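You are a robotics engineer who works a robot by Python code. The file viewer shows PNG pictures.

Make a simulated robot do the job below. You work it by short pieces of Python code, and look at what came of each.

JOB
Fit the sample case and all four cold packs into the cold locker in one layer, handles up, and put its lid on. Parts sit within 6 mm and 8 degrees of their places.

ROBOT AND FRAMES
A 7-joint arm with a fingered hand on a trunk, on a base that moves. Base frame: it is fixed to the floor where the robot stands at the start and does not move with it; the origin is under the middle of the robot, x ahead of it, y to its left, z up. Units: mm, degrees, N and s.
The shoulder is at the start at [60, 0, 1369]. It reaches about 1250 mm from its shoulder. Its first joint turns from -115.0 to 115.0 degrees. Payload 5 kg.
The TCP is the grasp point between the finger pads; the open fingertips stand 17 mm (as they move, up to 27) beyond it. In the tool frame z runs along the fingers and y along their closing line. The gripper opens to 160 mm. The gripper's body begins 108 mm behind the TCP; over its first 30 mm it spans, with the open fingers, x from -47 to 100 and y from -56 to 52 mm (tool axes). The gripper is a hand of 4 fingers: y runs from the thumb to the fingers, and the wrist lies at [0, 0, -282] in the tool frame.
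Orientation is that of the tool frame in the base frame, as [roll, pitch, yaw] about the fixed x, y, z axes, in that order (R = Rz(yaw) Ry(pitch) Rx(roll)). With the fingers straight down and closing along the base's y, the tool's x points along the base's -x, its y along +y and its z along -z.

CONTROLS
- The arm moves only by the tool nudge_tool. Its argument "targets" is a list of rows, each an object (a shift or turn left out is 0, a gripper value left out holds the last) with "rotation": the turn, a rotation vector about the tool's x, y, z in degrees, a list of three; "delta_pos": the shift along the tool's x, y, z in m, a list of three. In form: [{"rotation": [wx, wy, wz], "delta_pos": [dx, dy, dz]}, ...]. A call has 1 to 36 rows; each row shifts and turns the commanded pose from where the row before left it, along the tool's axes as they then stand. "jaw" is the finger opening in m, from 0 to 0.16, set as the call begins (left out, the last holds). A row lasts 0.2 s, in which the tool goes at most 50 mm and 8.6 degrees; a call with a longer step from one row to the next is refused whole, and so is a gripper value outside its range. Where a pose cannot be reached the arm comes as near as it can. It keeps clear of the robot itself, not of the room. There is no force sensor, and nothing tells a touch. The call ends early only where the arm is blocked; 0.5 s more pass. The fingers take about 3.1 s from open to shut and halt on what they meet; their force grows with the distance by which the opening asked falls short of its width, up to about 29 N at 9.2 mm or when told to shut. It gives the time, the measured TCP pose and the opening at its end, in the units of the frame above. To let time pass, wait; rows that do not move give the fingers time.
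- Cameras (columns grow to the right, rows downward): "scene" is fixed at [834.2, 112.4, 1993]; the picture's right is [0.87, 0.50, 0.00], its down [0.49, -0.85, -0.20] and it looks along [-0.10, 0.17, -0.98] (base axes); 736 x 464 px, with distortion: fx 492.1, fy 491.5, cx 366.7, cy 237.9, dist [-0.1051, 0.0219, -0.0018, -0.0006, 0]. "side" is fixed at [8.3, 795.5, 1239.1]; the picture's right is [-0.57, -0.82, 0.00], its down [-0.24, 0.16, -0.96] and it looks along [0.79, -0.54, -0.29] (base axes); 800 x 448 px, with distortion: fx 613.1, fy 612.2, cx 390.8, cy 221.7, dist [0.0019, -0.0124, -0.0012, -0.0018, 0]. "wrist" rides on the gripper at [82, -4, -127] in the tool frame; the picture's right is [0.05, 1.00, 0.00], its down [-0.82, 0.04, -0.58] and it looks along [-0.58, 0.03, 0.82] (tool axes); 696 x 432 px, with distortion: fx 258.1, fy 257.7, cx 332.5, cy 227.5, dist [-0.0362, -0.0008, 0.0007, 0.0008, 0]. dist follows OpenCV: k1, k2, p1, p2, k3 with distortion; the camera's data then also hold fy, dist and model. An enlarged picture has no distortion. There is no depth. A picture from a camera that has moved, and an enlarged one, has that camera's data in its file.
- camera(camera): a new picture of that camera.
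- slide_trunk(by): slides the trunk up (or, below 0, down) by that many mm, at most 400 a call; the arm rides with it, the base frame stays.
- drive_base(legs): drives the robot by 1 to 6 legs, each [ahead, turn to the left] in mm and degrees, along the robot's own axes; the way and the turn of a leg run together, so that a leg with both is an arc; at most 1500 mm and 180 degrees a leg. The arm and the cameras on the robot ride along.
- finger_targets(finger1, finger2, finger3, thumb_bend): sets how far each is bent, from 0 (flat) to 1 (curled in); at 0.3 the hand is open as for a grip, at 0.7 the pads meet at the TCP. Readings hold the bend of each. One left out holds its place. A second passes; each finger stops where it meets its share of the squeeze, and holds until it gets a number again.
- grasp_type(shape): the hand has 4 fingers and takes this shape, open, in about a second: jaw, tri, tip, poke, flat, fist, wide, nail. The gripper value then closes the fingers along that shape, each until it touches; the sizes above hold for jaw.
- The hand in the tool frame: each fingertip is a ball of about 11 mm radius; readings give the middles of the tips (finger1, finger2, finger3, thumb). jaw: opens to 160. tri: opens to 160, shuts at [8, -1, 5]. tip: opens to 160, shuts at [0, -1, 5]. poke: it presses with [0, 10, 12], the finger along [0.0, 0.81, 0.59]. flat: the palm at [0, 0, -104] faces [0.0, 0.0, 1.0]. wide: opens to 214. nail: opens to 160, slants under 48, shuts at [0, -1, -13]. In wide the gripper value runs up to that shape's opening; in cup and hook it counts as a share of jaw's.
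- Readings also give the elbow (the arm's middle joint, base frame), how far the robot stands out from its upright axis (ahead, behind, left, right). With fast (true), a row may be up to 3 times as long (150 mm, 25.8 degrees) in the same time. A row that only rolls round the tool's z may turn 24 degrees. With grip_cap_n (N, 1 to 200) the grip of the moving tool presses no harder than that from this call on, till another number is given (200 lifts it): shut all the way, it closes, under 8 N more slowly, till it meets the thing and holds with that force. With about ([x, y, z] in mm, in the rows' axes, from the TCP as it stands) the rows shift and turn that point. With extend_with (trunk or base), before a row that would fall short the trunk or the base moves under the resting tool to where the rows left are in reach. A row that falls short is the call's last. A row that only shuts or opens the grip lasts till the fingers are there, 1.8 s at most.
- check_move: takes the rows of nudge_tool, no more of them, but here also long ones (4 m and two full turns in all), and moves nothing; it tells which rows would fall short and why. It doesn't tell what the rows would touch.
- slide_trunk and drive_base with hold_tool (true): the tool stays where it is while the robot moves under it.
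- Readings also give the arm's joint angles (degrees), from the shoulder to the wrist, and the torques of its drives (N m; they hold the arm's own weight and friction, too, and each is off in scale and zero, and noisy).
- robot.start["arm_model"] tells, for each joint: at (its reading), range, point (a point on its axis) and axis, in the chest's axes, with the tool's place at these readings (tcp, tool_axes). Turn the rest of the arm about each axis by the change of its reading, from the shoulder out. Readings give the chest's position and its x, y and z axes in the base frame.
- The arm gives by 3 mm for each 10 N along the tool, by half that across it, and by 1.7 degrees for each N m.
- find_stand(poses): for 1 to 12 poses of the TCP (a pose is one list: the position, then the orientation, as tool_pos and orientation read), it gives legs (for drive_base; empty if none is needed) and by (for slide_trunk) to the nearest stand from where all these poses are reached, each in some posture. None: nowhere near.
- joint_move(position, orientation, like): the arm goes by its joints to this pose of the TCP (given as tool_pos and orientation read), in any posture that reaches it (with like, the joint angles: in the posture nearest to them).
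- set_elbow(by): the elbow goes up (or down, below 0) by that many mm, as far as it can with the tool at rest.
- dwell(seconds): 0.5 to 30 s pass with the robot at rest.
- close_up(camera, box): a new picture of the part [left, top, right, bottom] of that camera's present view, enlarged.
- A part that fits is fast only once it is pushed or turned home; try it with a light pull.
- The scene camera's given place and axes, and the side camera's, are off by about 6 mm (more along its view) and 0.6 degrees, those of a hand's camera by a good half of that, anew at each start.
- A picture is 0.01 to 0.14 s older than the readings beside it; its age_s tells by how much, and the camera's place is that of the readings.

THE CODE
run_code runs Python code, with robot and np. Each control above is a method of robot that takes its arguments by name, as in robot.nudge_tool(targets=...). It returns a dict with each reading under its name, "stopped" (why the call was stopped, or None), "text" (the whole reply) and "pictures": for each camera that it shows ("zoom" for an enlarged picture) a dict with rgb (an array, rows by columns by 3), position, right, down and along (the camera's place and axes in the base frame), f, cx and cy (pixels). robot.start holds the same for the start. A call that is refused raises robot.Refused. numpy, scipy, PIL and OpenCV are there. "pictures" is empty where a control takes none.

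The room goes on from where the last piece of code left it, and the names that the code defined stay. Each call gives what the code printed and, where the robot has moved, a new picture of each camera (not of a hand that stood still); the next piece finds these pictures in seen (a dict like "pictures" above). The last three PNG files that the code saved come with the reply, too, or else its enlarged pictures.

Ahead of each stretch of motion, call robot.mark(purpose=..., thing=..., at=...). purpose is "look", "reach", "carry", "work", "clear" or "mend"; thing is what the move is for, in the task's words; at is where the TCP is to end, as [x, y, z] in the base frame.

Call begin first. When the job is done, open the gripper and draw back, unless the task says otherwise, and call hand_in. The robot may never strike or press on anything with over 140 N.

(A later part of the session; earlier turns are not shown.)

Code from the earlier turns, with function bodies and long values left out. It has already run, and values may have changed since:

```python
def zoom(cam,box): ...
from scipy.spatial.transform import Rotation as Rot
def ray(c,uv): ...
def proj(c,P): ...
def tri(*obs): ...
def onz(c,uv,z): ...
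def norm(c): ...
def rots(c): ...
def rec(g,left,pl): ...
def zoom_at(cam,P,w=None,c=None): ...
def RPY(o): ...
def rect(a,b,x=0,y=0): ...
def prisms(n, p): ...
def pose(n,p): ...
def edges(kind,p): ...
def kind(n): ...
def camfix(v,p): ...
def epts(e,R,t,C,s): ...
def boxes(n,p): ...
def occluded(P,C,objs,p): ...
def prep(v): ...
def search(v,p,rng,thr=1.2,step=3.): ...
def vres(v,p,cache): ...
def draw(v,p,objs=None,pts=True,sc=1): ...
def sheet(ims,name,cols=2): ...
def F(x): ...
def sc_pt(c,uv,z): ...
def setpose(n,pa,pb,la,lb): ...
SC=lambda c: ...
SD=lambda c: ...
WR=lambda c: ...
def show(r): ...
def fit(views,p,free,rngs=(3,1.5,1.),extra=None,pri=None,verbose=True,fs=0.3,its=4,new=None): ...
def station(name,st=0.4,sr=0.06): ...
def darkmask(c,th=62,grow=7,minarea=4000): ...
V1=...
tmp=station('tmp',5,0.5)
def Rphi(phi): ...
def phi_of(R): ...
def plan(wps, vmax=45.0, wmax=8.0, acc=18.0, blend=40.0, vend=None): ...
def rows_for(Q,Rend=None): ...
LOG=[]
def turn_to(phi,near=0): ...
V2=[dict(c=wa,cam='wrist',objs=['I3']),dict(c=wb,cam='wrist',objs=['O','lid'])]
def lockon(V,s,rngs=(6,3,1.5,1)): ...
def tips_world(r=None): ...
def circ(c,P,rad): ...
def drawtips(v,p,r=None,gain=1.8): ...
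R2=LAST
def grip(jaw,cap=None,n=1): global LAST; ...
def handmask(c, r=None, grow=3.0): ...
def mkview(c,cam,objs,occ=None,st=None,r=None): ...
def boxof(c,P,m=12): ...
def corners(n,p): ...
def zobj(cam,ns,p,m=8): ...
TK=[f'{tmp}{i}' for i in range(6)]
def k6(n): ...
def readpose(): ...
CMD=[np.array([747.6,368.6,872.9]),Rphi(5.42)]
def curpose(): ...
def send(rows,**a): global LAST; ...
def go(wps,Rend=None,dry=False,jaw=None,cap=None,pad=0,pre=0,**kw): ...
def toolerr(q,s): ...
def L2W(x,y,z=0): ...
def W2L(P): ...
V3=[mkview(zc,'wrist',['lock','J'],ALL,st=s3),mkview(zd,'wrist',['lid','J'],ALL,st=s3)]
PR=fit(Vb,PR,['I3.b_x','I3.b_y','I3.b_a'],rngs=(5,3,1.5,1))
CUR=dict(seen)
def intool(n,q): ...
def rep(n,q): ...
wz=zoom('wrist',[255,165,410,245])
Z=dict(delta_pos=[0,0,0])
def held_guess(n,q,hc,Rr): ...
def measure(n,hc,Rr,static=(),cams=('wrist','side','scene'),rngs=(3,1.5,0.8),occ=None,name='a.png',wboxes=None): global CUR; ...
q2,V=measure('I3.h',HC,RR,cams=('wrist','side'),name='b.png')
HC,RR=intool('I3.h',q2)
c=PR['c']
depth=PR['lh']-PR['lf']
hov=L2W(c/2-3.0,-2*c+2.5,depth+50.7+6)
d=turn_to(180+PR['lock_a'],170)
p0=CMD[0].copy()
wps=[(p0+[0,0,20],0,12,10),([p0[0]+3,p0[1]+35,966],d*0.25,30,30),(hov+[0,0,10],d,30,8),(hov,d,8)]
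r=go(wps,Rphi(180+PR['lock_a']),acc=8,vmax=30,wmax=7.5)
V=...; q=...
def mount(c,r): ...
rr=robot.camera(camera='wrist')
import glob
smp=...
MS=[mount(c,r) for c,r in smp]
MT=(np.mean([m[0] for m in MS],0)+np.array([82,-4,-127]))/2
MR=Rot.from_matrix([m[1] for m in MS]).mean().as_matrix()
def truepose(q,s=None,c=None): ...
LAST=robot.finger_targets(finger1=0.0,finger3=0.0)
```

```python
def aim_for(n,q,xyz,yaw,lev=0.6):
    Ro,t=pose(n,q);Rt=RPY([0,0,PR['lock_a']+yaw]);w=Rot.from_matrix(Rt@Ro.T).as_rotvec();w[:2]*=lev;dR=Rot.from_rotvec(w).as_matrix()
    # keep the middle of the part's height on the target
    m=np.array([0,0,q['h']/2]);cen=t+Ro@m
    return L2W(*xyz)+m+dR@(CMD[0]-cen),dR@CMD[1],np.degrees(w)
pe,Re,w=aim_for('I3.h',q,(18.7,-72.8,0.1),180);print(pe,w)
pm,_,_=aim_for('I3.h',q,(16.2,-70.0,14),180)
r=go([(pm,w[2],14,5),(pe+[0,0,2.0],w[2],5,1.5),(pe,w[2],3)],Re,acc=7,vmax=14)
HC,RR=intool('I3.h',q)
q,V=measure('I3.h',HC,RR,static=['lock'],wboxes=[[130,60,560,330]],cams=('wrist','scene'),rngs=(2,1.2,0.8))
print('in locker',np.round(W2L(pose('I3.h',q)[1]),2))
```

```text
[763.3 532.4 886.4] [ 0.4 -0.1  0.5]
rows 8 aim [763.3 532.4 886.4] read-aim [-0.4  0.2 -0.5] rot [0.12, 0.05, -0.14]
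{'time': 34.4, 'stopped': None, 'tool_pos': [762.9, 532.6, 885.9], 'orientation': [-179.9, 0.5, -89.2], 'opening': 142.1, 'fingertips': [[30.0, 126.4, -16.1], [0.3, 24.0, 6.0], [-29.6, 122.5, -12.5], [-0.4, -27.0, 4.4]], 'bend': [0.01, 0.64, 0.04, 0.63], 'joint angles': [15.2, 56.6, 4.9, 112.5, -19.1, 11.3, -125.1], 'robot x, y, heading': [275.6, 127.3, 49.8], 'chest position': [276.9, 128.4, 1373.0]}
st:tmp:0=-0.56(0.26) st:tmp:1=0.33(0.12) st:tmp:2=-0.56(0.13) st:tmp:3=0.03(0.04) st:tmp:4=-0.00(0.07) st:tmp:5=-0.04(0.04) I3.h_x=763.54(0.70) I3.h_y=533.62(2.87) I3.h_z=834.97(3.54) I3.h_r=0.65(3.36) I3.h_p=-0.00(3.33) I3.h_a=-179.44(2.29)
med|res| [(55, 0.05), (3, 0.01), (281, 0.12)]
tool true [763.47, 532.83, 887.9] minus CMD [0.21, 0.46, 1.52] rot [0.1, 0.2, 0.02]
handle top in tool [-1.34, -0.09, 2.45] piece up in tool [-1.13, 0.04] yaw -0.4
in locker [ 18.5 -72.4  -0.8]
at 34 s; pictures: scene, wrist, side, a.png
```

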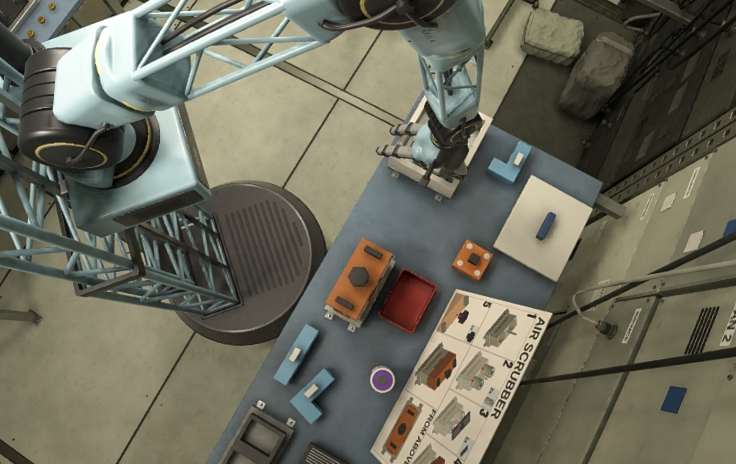

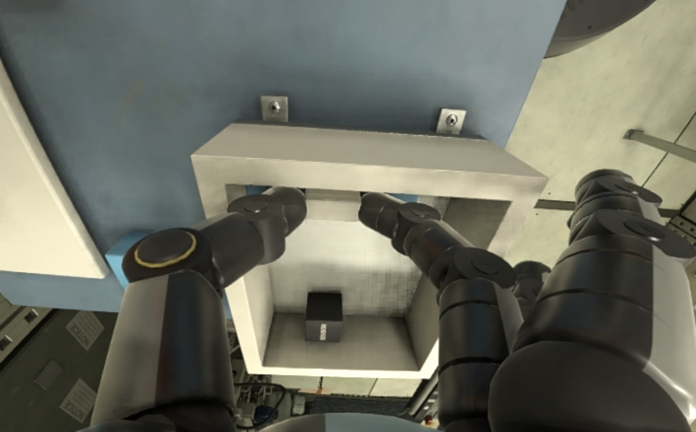

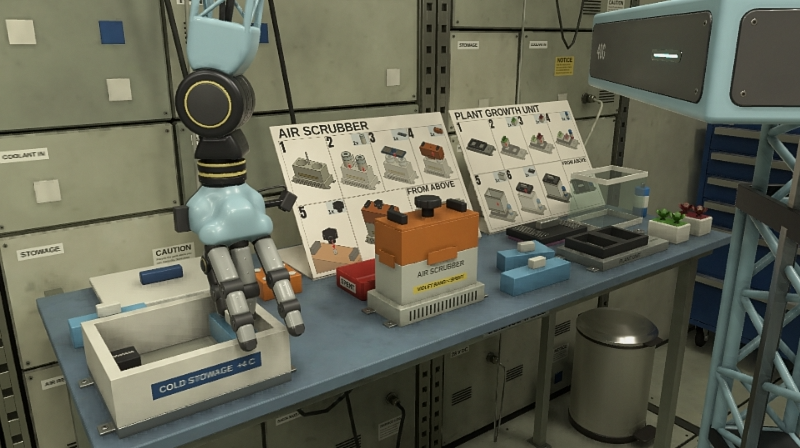

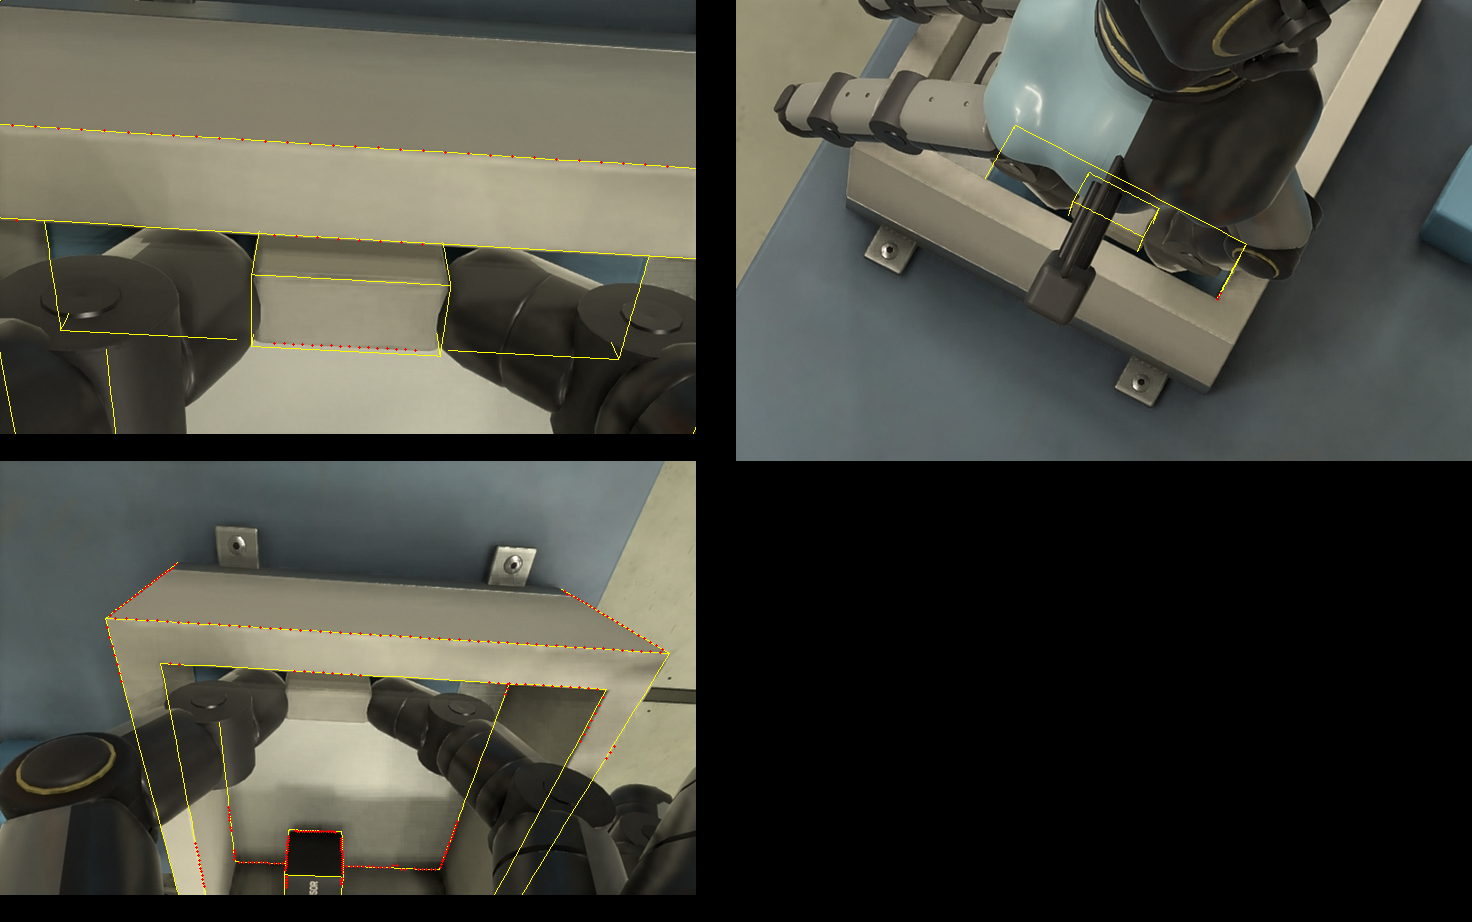

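```python
robot.mark(purpose='clear',thing='short cold pack',at=(CMD[0]+[0,0,45]).round(1).tolist())
r=send([dict(delta_pos=[0,0,0.0005]),Z,Z],jaw=0.038);show(r)
OFF=np.array([0.2,0.6,1.2])
TILT=Rot.from_euler('x',-2.2,degrees=True).as_matrix()
def grasp_pose(n,phi,side=0.,tilt=True):
    Ro,t=pose(n,PR);Rg=Rphi(phi)
    p=t+Ro@np.array([side,0,PR['h']])+[0,0,18.5 if tilt else 17.5]+(0.3 if tilt else 0.5)*Rg[:,1]
    return p,(Rg@TILT if tilt else Rg)
if r['opening']>34:
    tg,Rg=grasp_pose('J',90+PR['J_a'],side=-2.8);print(tg)
    robot.mark(purpose='reach',thing='L-shaped cold pack beside the locker',at=tg.round(1).tolist())
    t_=tg-OFF+[0,0,1.0];d=turn_to(90+PR['J_a'],-90);p0=CMD[0].copy()
    r=go([(p0+[0,0,28],0,14,6),(p0+[10,8,55],d*0.08,30,20),([t_[0],t_[1],935],d,40,22),(t_+[0,0,10],d,18,5),(t_,d,7)],Rg,acc=12,vmax=40)
```

```text
{'time': 36.3, 'stopped': None, 'tool_pos': [761.8, 532.6, 886.4], 'orientation': [-179.9, 0.5, -89.2], 'opening': 35.6, 'fingertips': [[30.4, 119.8, -10.8], [-0.7, 25.6, 4.4], [-30.4, 121.2, -11.7], [-0.2, -29.0, 3.7]], 'bend': [0.05, 0.63, 0.05, 0.61], 'joint angles': [15.2, 56.7, 4.9, 112.5, -19.1, 11.2, -125.0], 'robot x, y, heading': [275.6, 127.3, 49.8], 'chest position': [276.8, 128.5, 1372.9]}
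[928.2 661.5 873.7]
rows 19 aim [928.  660.9 873.5] read-aim [0.9 1.4 1. ] rot [-0.1, 0.0, 0.06]
{'time': 40.5, 'stopped': None, 'tool_pos': [928.9, 662.3, 874.5], 'orientation': [177.9, 0.0, 179.5], 'opening': 38.0, 'fingertips': [[30.1, 125.1, -14.4], [-0.2, 28.9, 6.0], [-31.3, 125.2, -15.0], [0.3, -32.1, 3.8]], 'bend': [0.02, 0.61, 0.02, 0.6], 'joint angles': [6.5, 69.2, -8.4, 77.2, 17.1, 33.7, -63.3], 'robot x, y, heading': [275.6, 127.3, 49.8], 'chest position': [277.1, 128.5, 1373.0]}
at 41 s; pictures: scene, wrist, side
```

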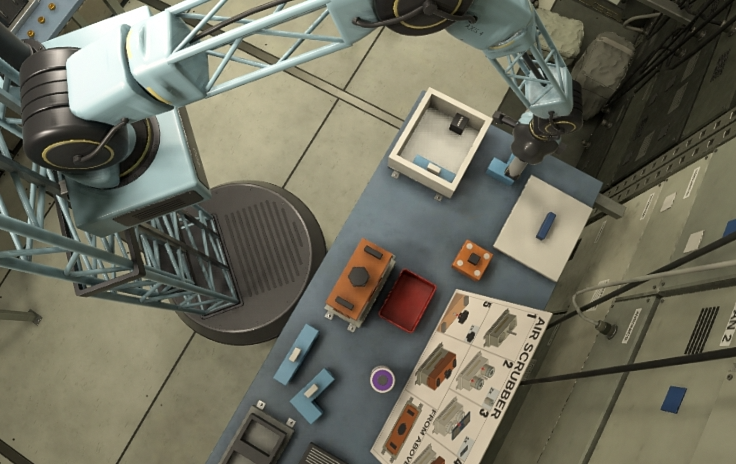

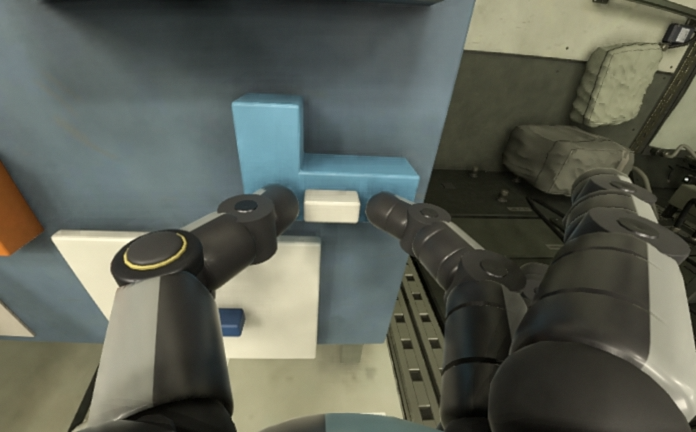

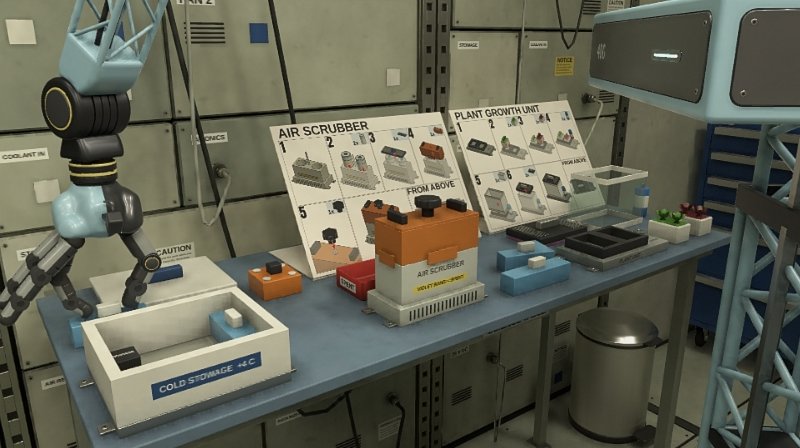

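```python
CUR=dict(seen)
PLACED=[]
def setlocal(n,p,x,y,a,z=0):
    P=L2W(x,y,z);p.update({n+'_x':P[0],n+'_y':P[1],n+'_z':P[2],n+'_a':PR['lock_a']+a})
def check_placed(ns,name='b.png',freez=False,cams=('scene','side')):
    global PR
    occ=['lock']+ns;V=[]
    for cam in cams:
        V.append(mkview(zobj(cam,['lock'],PR,2),cam,ns,occ))
        for n in ns: V.append(mkview(zobj(cam,[n],PR),cam,[n],occ))
    for v in V: v['skip']=lambda n,k,ty:ty=='b'
    q=fit(V,PR,[f'{n}_{k}' for n in ns for k in ('xyaz' if freez else 'xya')],rngs=(1.5,1,0.7))
    for n in ns: print(n,'in locker',np.round(W2L(pose(n,q)[1]),2).tolist(),'yaw %.2f'%(q[n+'_a']-PR['lock_a']))
    sheet([draw(v,q) for v in V],name);return q
setlocal('I3.p',PR,18.7,-72.8,0);PLACED=['I3.p']
q=check_placed(PLACED,freez=True)
PR.update({k:q[k] for k in ('I3.p_x','I3.p_y','I3.p_a')})
def pregrasp(n,extra=()):
    V=[mkview(zobj('wrist',[n],PR),'wrist',[n],st=tmp)]+[mkview(zoom('wrist',b),'wrist',o,st=tmp) for b,o in extra]
    q=fit(V,PR,TK,rngs=(2.5,1.2,0.7),pri={k:(0,1.2 if i<3 else 0.08) for i,k in enumerate(TK)});rep(n,q)
    sheet([draw(v,q) for v in V],'a.png');return q
q=pregrasp('J',[([30,200,350,370],['lid'])])
print('target',tg)
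```

```text
I3.p_x=764.06(0.06) I3.p_y=533.36(0.04) I3.p_a=0.47(0.08) I3.p_z=835.95(0.06)
med|res| [(98, 0.08), (98, 0.08), (81, 0.06), (81, 0.03)]
I3.p in locker [19.01, -72.7, 0.23] yaw 0.04
st:tmp:0=-0.65(0.12) st:tmp:1=0.37(0.15) st:tmp:2=0.25(0.12) st:tmp:3=-0.01(0.03) st:tmp:4=-0.01(0.03) st:tmp:5=0.05(0.03)
med|res| [(135, 0.04), (131, 0.03)]
tool true [928.84, 661.73, 874.21] minus CMD [0.85, 0.81, 0.67] rot [-0.18, 0.04, -0.02]
handle top in tool [-2.16, -0.58, 1.86] piece up in tool [0.04, 2.02] yaw 0.02
target [928.2 661.5 873.7]
at 41 s; pictures: b.png, a.png
```

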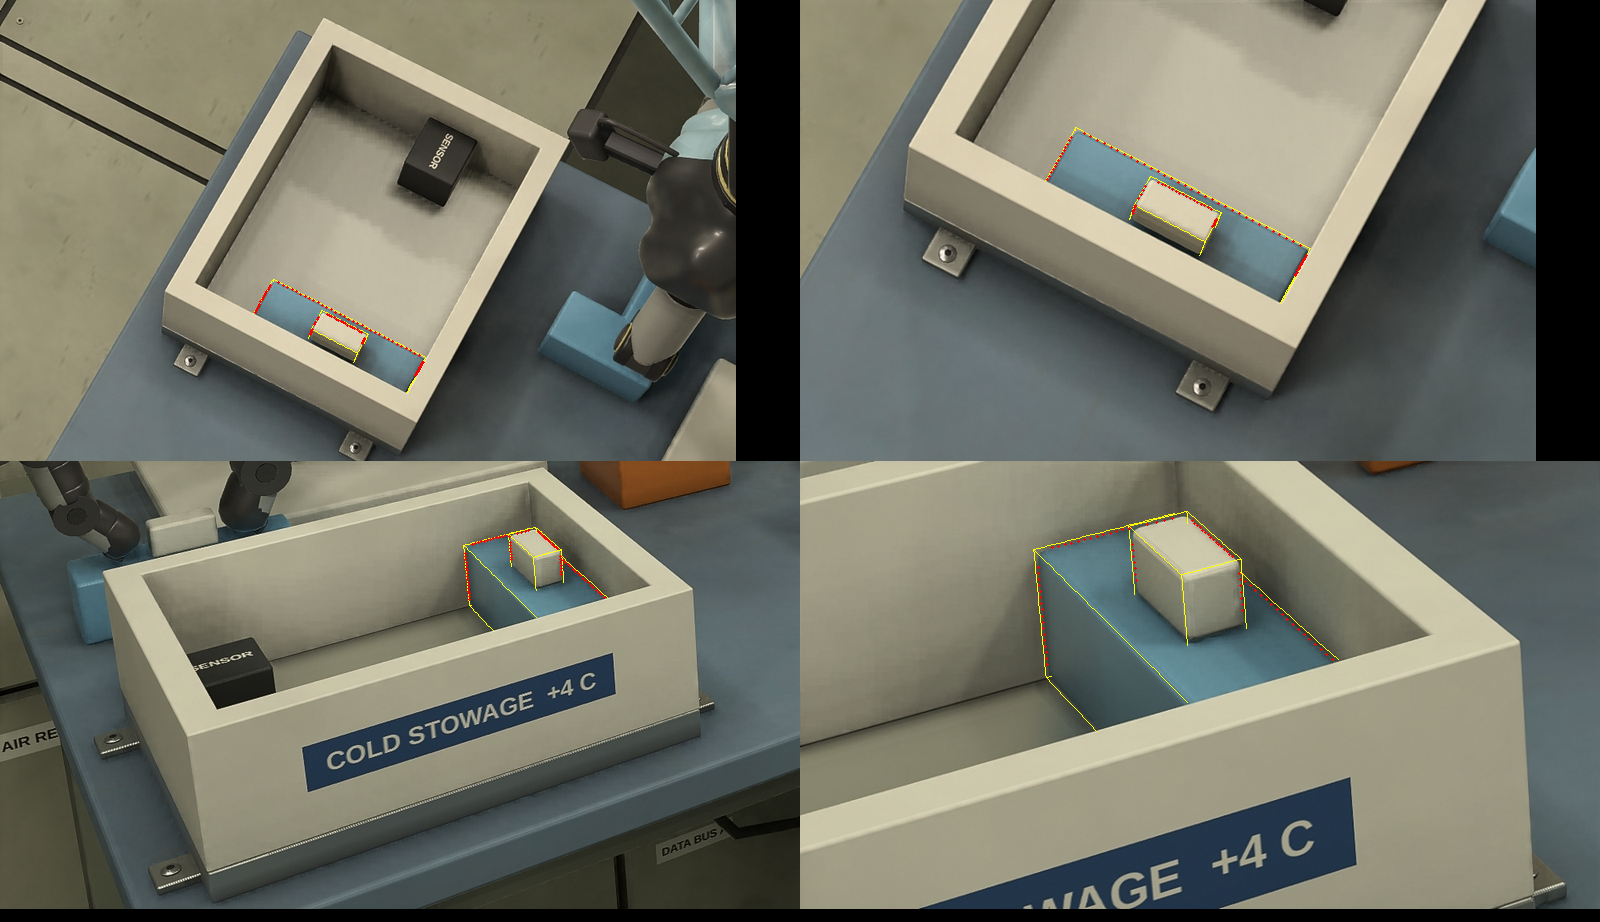

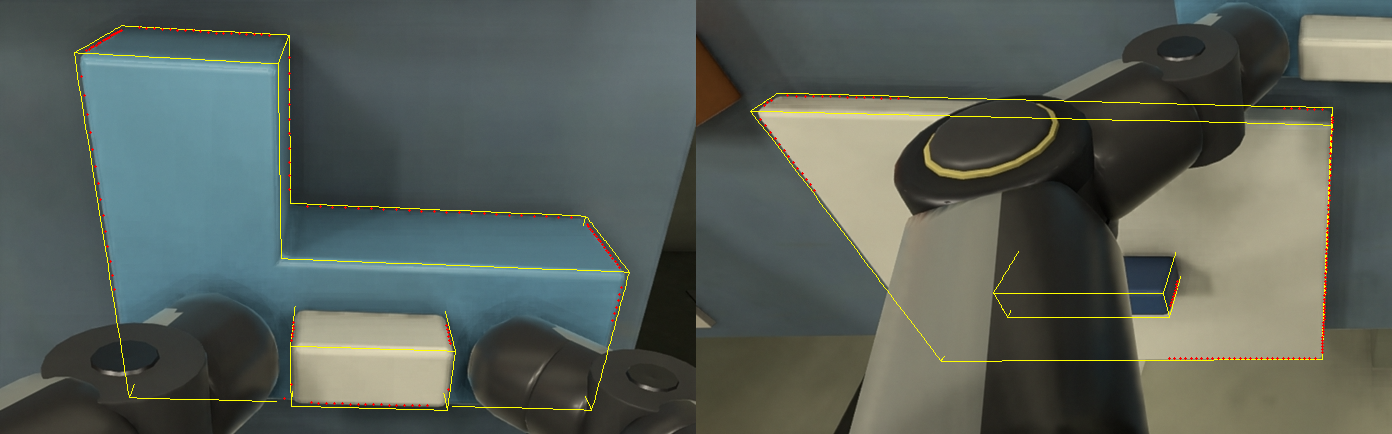

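```python
def closeon(tg,q,cap=8,n=3,dz=-0.2):
    global LAST
    dv=tg+[0,0,dz]-truepose(q)[0];print('corr',dv)
    r=send([dict(delta_pos=(CMD[1].T@dv/1000).tolist())]+[Z]*n,jaw=0.0,grip_cap_n=cap);show(r)
    LAST=robot.finger_targets(finger1=0.0,finger3=0.0);show(LAST)
closeon(tg,q,n=2)
HC,RR=intool('J',q);HC=np.array([-2.8,-0.3,1.3])
robot.mark(purpose='carry',thing='L-shaped cold pack beside the locker',at=L2W(-1.5*c+2.8,c,52).round(1).tolist())
if LAST['fingertips'][1][1]>20:
    r=go([(CMD[0]+[0,0,10],0,6)],acc=6)
    q,V=measure('J.h',HC,RR,static=['lid'],occ=['lock','lid'],wboxes=[[30,200,350,370]],rngs=(4,2,1,0.7))
```

```text
corr [-0.6 -0.2 -0.7]
{'time': 42.2, 'stopped': None, 'tool_pos': [927.0, 661.4, 873.4], 'orientation': [177.9, 0.0, 179.5], 'opening': 27.2, 'fingertips': [[29.9, 105.2, -0.3], [-0.3, 23.0, 5.8], [-30.3, 102.4, -0.2], [-0.5, -27.5, 4.2]], 'bend': [0.19, 0.64, 0.2, 0.63], 'joint angles': [6.0, 69.3, -9.1, 77.2, 18.2, 33.7, -64.0], 'robot x, y, heading': [275.6, 127.3, 49.8], 'chest position': [278.5, 128.1, 1374.9]}
{'time': 43.2, 'stopped': None, 'tool_pos': [927.0, 661.4, 873.4], 'orientation': [177.9, 0.0, 179.5], 'opening': 129.5, 'fingertips': [[29.6, 114.1, -7.0], [-0.3, 23.0, 5.8], [-29.7, 110.6, -3.8], [-0.5, -27.5, 4.2]], 'bend': [0.11, 0.64, 0.14, 0.63], 'joint angles': [6.0, 69.3, -9.1, 77.2, 18.2, 33.7, -64.1], 'robot x, y, heading': [275.6, 127.3, 49.8], 'chest position': [278.5, 128.0, 1374.9]}
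rows 3 aim [927.3 660.7 882.9] read-aim [-0.1 -0.1  1.3] rot [-0.1, 0.0, 0.06]
{'time': 44.3, 'stopped': None, 'tool_pos': [927.2, 660.6, 884.2], 'orientation': [177.9, 0.0, 179.5], 'opening': 130.6, 'fingertips': [[29.4, 115.4, -7.2], [-0.3, 23.0, 5.8], [-29.6, 112.1, -5.5], [-0.5, -27.5, 4.2]], 'bend': [0.11, 0.64, 0.13, 0.63], 'joint angles': [6.0, 68.2, -9.0, 78.1, 18.1, 33.9, -64.0], 'robot x, y, heading': [275.6, 127.3, 49.8], 'chest position': [278.5, 128.1, 1374.9]}
st:tmp:0=0.27(0.18) st:tmp:1=0.97(0.21) st:tmp:2=2.04(0.16) st:tmp:3=-0.10(0.04) st:tmp:4=-0.05(0.04) st:tmp:5=0.13(0.03) J.h_x=930.99(0.12) J.h_y=661.35(0.09) J.h_z=831.23(0.12) J.h_r=0.93(0.20) J.h_p=-1.05(0.26) J.h_a=-0.63(0.10)
med|res| [(124, 0.02), (65, 0.09), (78, 0.06), (134, 0.06)]
tool true [927.57, 661.48, 883.91] minus CMD [0.23, 0.77, 1.04] rot [-0.22, -0.03, -0.08]
handle top in tool [-2.49, -0.99, 2.16] piece up in tool [1.02, 1.06] yaw 0.04
at 44 s; pictures: scene, wrist, side, a.png
```

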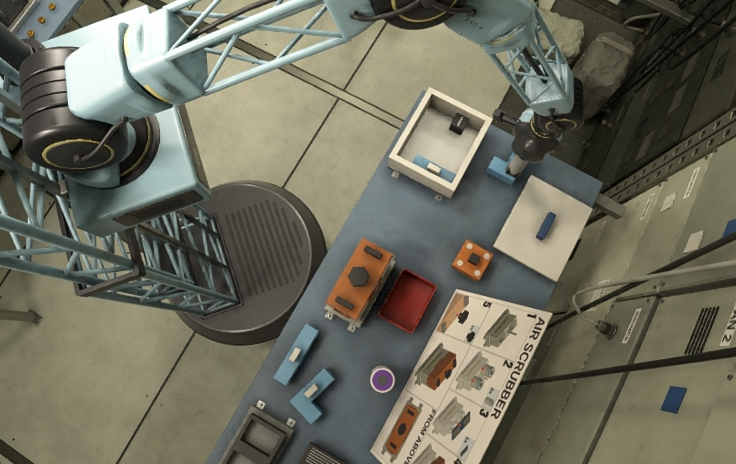

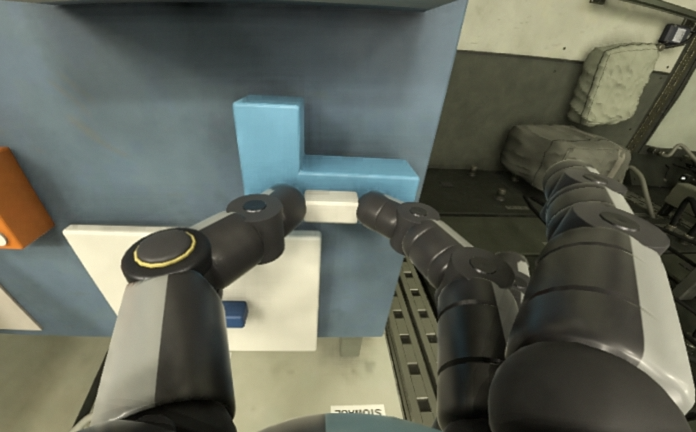

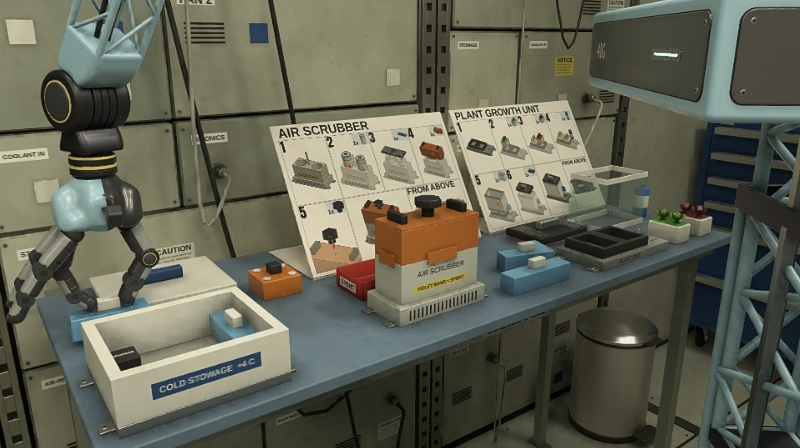

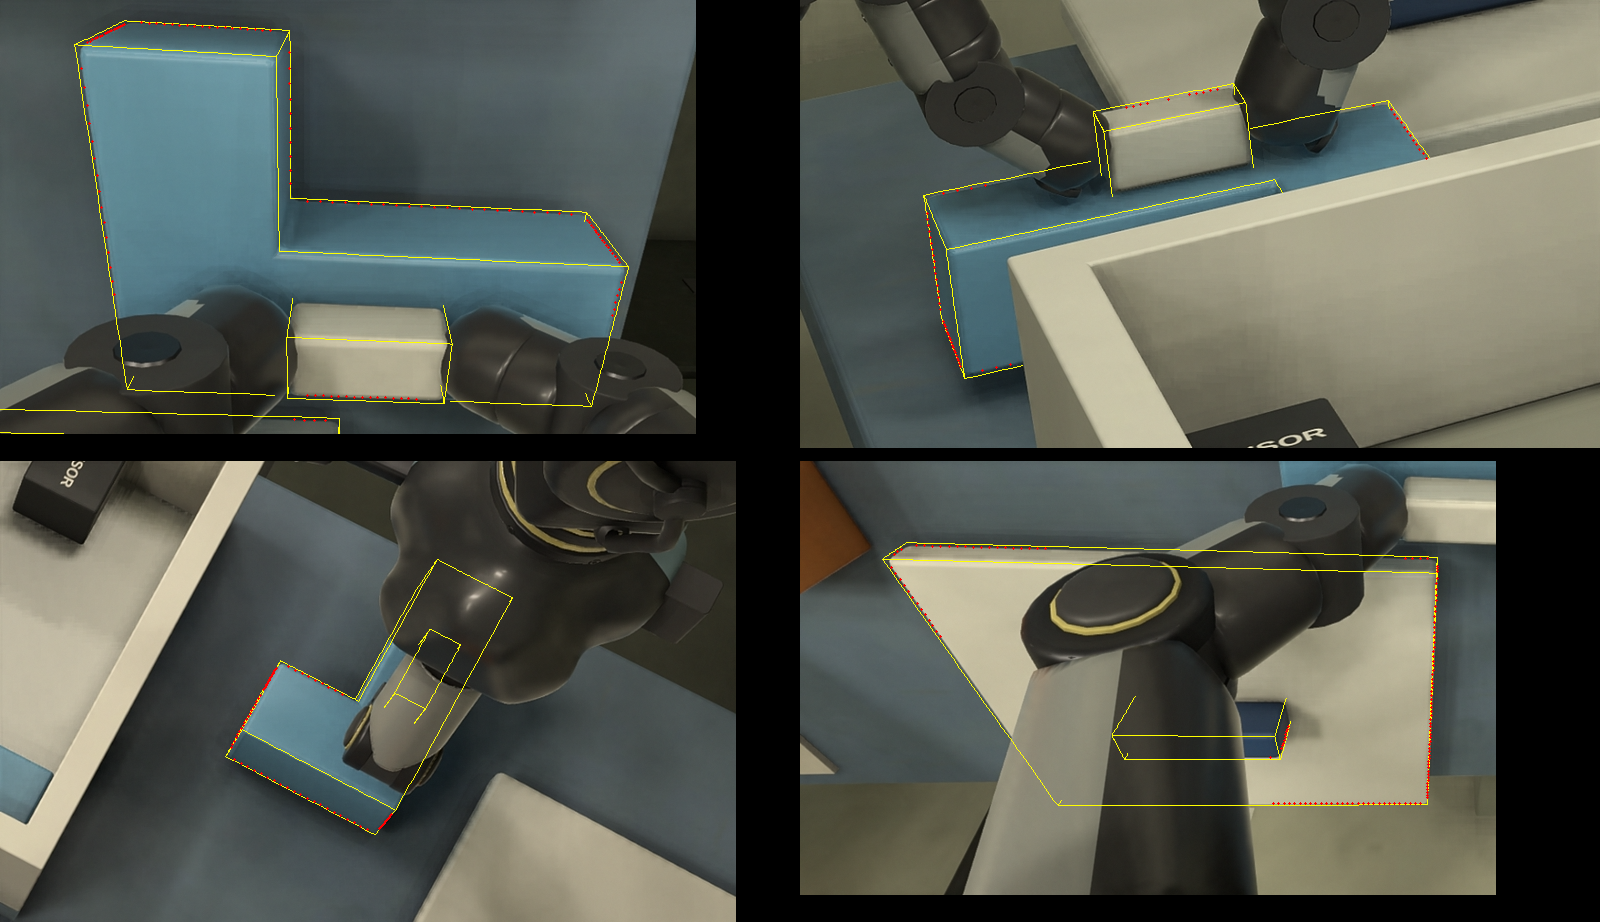

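```python
HC,RR=intool('J.h',q)
LAST=robot.finger_targets(finger1=0.0,finger3=0.0);show(LAST)
q,V=measure('J.h',HC,RR,static=['lid'],occ=['lock','lid'],wboxes=[[30,200,350,370]],rngs=(2,1,0.7))
```

```text
{'time': 45.1, 'stopped': None, 'tool_pos': [927.2, 660.8, 884.1], 'orientation': [177.9, 0.0, 179.5], 'opening': 140.5, 'fingertips': [[29.8, 123.9, -13.6], [-0.3, 23.0, 5.8], [-29.9, 121.2, -12.2], [-0.5, -27.5, 4.2]], 'bend': [0.02, 0.64, 0.05, 0.63], 'joint angles': [6.0, 68.2, -9.0, 78.1, 18.1, 33.9, -64.0], 'robot x, y, heading': [275.6, 127.3, 49.8], 'chest position': [278.5, 128.1, 1374.9]}
st:tmp:0=-0.24(0.17) st:tmp:1=0.88(0.21) st:tmp:2=1.47(0.16) st:tmp:3=-0.09(0.04) st:tmp:4=0.05(0.04) st:tmp:5=0.12(0.03) J.h_x=930.53(0.12) J.h_y=661.24(0.09) J.h_z=831.88(0.12) J.h_r=0.87(0.20) J.h_p=-1.21(0.26) J.h_a=-0.64(0.10)
med|res| [(124, 0.03), (63, 0.06), (78, 0.05), (133, 0.05)]
tool true [927.14, 661.39, 884.29] minus CMD [-0.2, 0.67, 1.42] rot [-0.14, -0.01, -0.02]
handle top in tool [-2.32, -0.95, 1.9] piece up in tool [1.2, 1.19] yaw -0.02
at 45 s; pictures: scene, wrist, side, a.png
```

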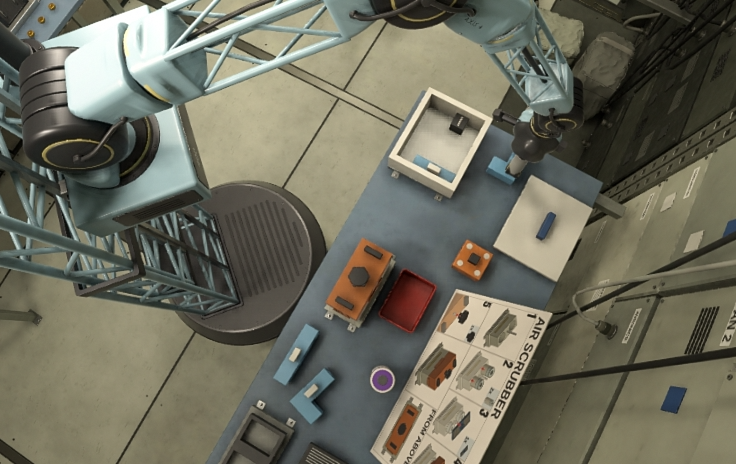

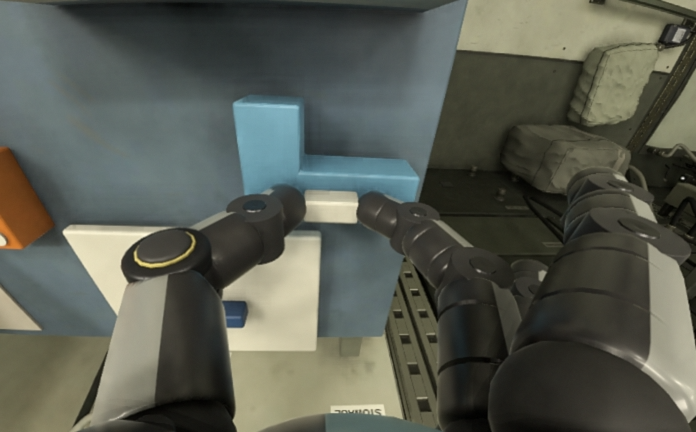

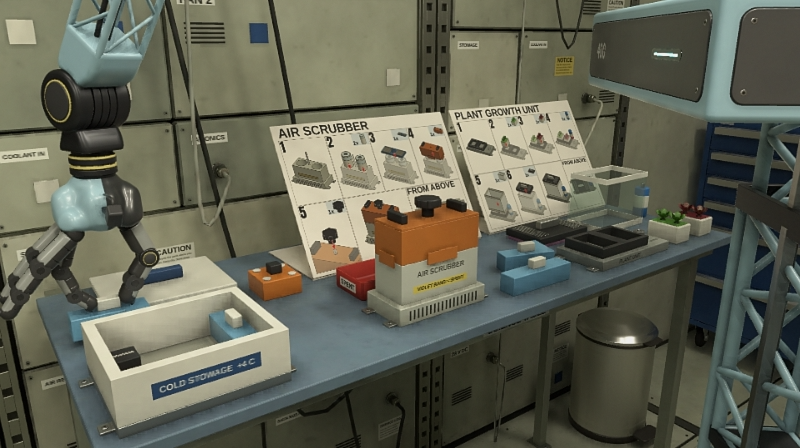

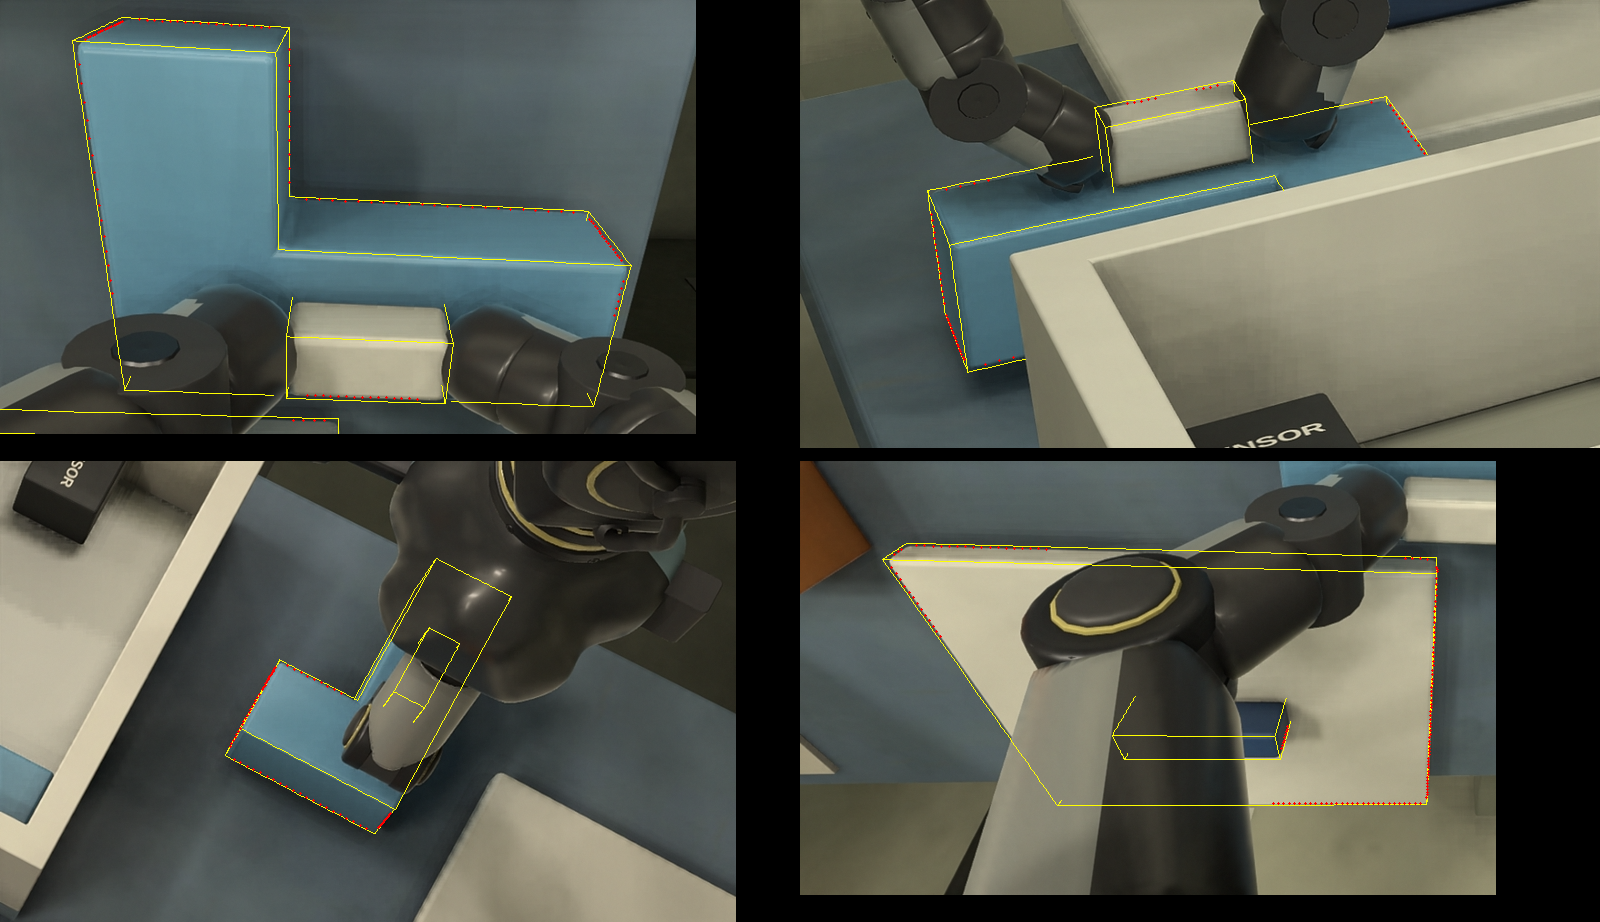

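```python
HC,RR=intool('J.h',q)
pT,RT=truepose(q);cs=camfix(V[1],q)
def onplane(cam,uv,x):
    o,d=ray(cam,uv);o=(o-pT)@RT;d=d@RT;return o+d*(x-o[0])/d[0]
print('thumb joint',onplane(cs,(535,18),13.5),onplane(cs,(535,73),13.5),'finger joint',onplane(cs,(178,100),11.2),onplane(cs,(178,145),11.2))
pe,Re,w=aim_for('J.h',q,(-54.1,34.0,depth+7),180,lev=0.)
# level the roll about the pinch line only; keep the tip of the hand
Ro,t=pose('J.h',q)
d=turn_to(phi_of(CMD[1])+180+PR['lock_a']-q['J.h_a'],-180);Rz=Rot.from_euler('z',d,degrees=True).as_matrix()
Re=Rz@CMD[1]@Rot.from_euler('y',0.9,degrees=True).as_matrix()
Rp=Re@RR;print('piece attitude then',Rot.from_matrix(Rp).as_euler('xyz',degrees=True))
hov=L2W(-54.1,34.0,depth+7)+Rp@np.array([0,0,PR['h']+PR['hh']])-Re@HC-np.array([0.2,0.7,1.0]);print(hov,d)
p0=CMD[0].copy()
wps=[(p0+[0,0,15],0,12,8),([p0[0]-22,p0[1],968],d*0.25,30,30),(hov+[0,0,12],d,30,8),(hov,d,7)]
Q=go(wps,Re,acc=8,vmax=30,wmax=7.5,dry=True)
```

```text
thumb joint [ 13.5 -37.4 -18.6] [ 13.5 -36.3  -4.3] finger joint [ 11.2  42.3 -12.9] [11.2 43.4 -1.7]
piece attitude then [   1.    -0.3 -179.5]
[692.5 638.8 953.3] -178.9285084131917
[[ 927.3  660.7  882.9    0. ]
 [ 927.3  660.7  886.7    0. ]
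 [ 926.7  660.7  898.    -1.3]
 [ 924.3  660.7  907.4   -6.1]
 [ 921.   660.7  918.   -12.8]
 [ 917.4  660.7  929.6  -20.2]
 [ 913.8  660.7  941.1  -27.6]
 [ 909.   660.5  951.1  -35. ]
 [ 902.7  660.1  958.7  -42.4]
 [ 894.7  659.5  963.9  -49.7]
 [ 885.1  658.6  966.9  -57.1]
 [ 874.   657.5  967.6  -64.5]
 [ 862.3  656.3  967.5  -71.9]
 [ 850.6  655.1  967.3  -79.2]
 [ 838.9  653.9  967.2  -86.6]
 [ 827.2  652.7  967.   -94. ]
 [ 815.5  651.5  966.9 -101.4]
 [ 803.8  650.3  966.7 -108.7]
 [ 792.1  649.1  966.6 -116.1]
 [ 780.4  647.9  966.4 -123.5]
 [ 768.7  646.7  966.3 -130.9]
 [ 757.   645.5  966.1 -138.3]
 [ 745.3  644.3  966.  -145.6]
 [ 733.6  643.1  965.8 -153. ]
 [ 721.9  641.9  965.7 -160.4]
 [ 710.3  640.7  965.5 -167.7]
 [ 700.9  639.7  965.4 -173.6]
 [ 694.5  639.1  963.8 -177.7]
 [ 692.5  638.8  957.1 -178.9]
 [ 692.5  638.8  953.3 -178.9]]
every row is in reach
fingertips at the last pose, as now bent (base frame): [[723.0, 516.0, 973.0], [693.0, 616.0, 949.0], [664.0, 518.0, 970.0], [693.0, 666.0, 949.0]]
at 45 s; pictures: scene, wrist, side
```

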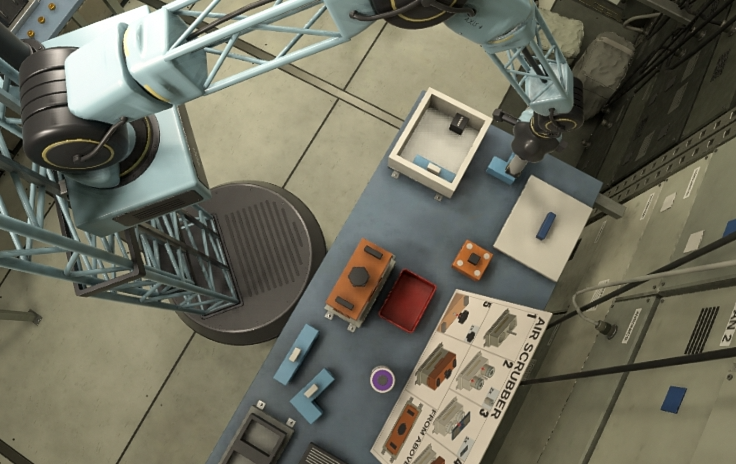

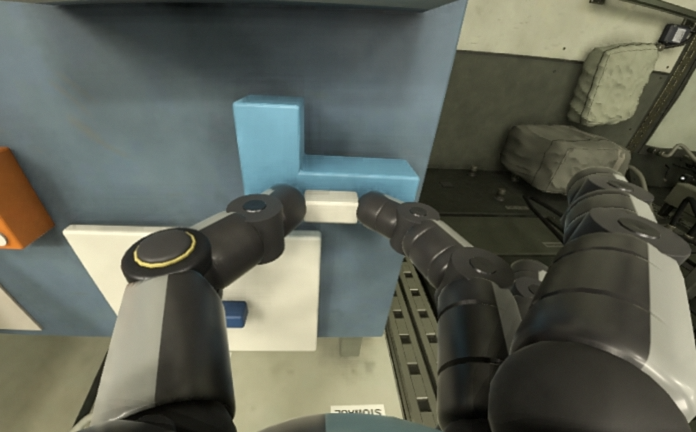

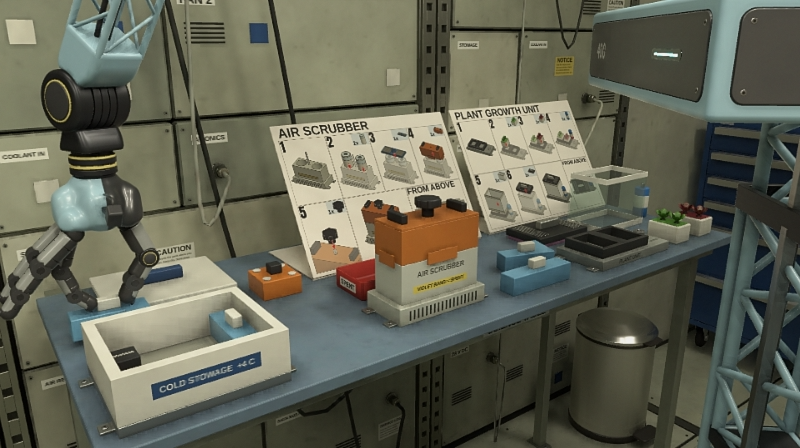

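```python
wps=[(p0+[0,0,15],0,12,8),([p0[0]-15,p0[1],970],d*0.22,30,30),(hov+[0,0,12],d,30,8),(hov,d,7)]
r=go(wps,Re,acc=8,vmax=30,wmax=7.5,pad=1)
q,V=measure('J.h',HC,RR,static=['lock'],occ=['lock']+PLACED,wboxes=[[150,0,560,255]])
print('in locker',np.round(W2L(pose('J.h',q)[1]),2))
```

```text
rows 30 aim [692.5 638.8 953.3] read-aim [-0.8 -0.2 -0.3] rot [0.3, 0.2, 0.15]
{'time': 51.4, 'stopped': None, 'tool_pos': [691.7, 638.6, 953.0], 'orientation': [178.1, -0.7, 0.7], 'opening': 141.5, 'fingertips': [[30.4, 125.1, -14.8], [-0.3, 23.0, 5.8], [-30.2, 122.6, -12.2], [-0.5, -27.5, 4.2]], 'bend': [0.01, 0.64, 0.04, 0.63], 'joint angles': [-35.7, 61.8, -42.7, 110.8, 67.5, 38.4, 88.2], 'robot x, y, heading': [275.6, 127.3, 49.8], 'chest position': [278.7, 127.9, 1375.1]}
st:tmp:0=-0.95(0.22) st:tmp:1=-0.49(0.18) st:tmp:2=-0.96(0.12) st:tmp:3=0.05(0.05) st:tmp:4=-0.00(0.05) st:tmp:5=0.11(0.04) J.h_x=690.83(0.10) J.h_y=639.36(0.08) J.h_z=900.94(0.10) J.h_r=1.19(0.20) J.h_p=-0.48(0.22) J.h_a=-179.27(0.08)
med|res| [(177, 0.1), (124, 0.11), (67, 0.11), (251, 0.08)]
tool true [693.71, 639.26, 953.83] minus CMD [1.22, 0.41, 0.54] rot [0.28, -0.04, 0.11]
handle top in tool [-2.5, -1.27, 2.32] piece up in tool [1.42, 0.73] yaw 0.12
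in locker [-53.4  33.9  65.2]
at 51 s; pictures: scene, wrist, side, a.png
```

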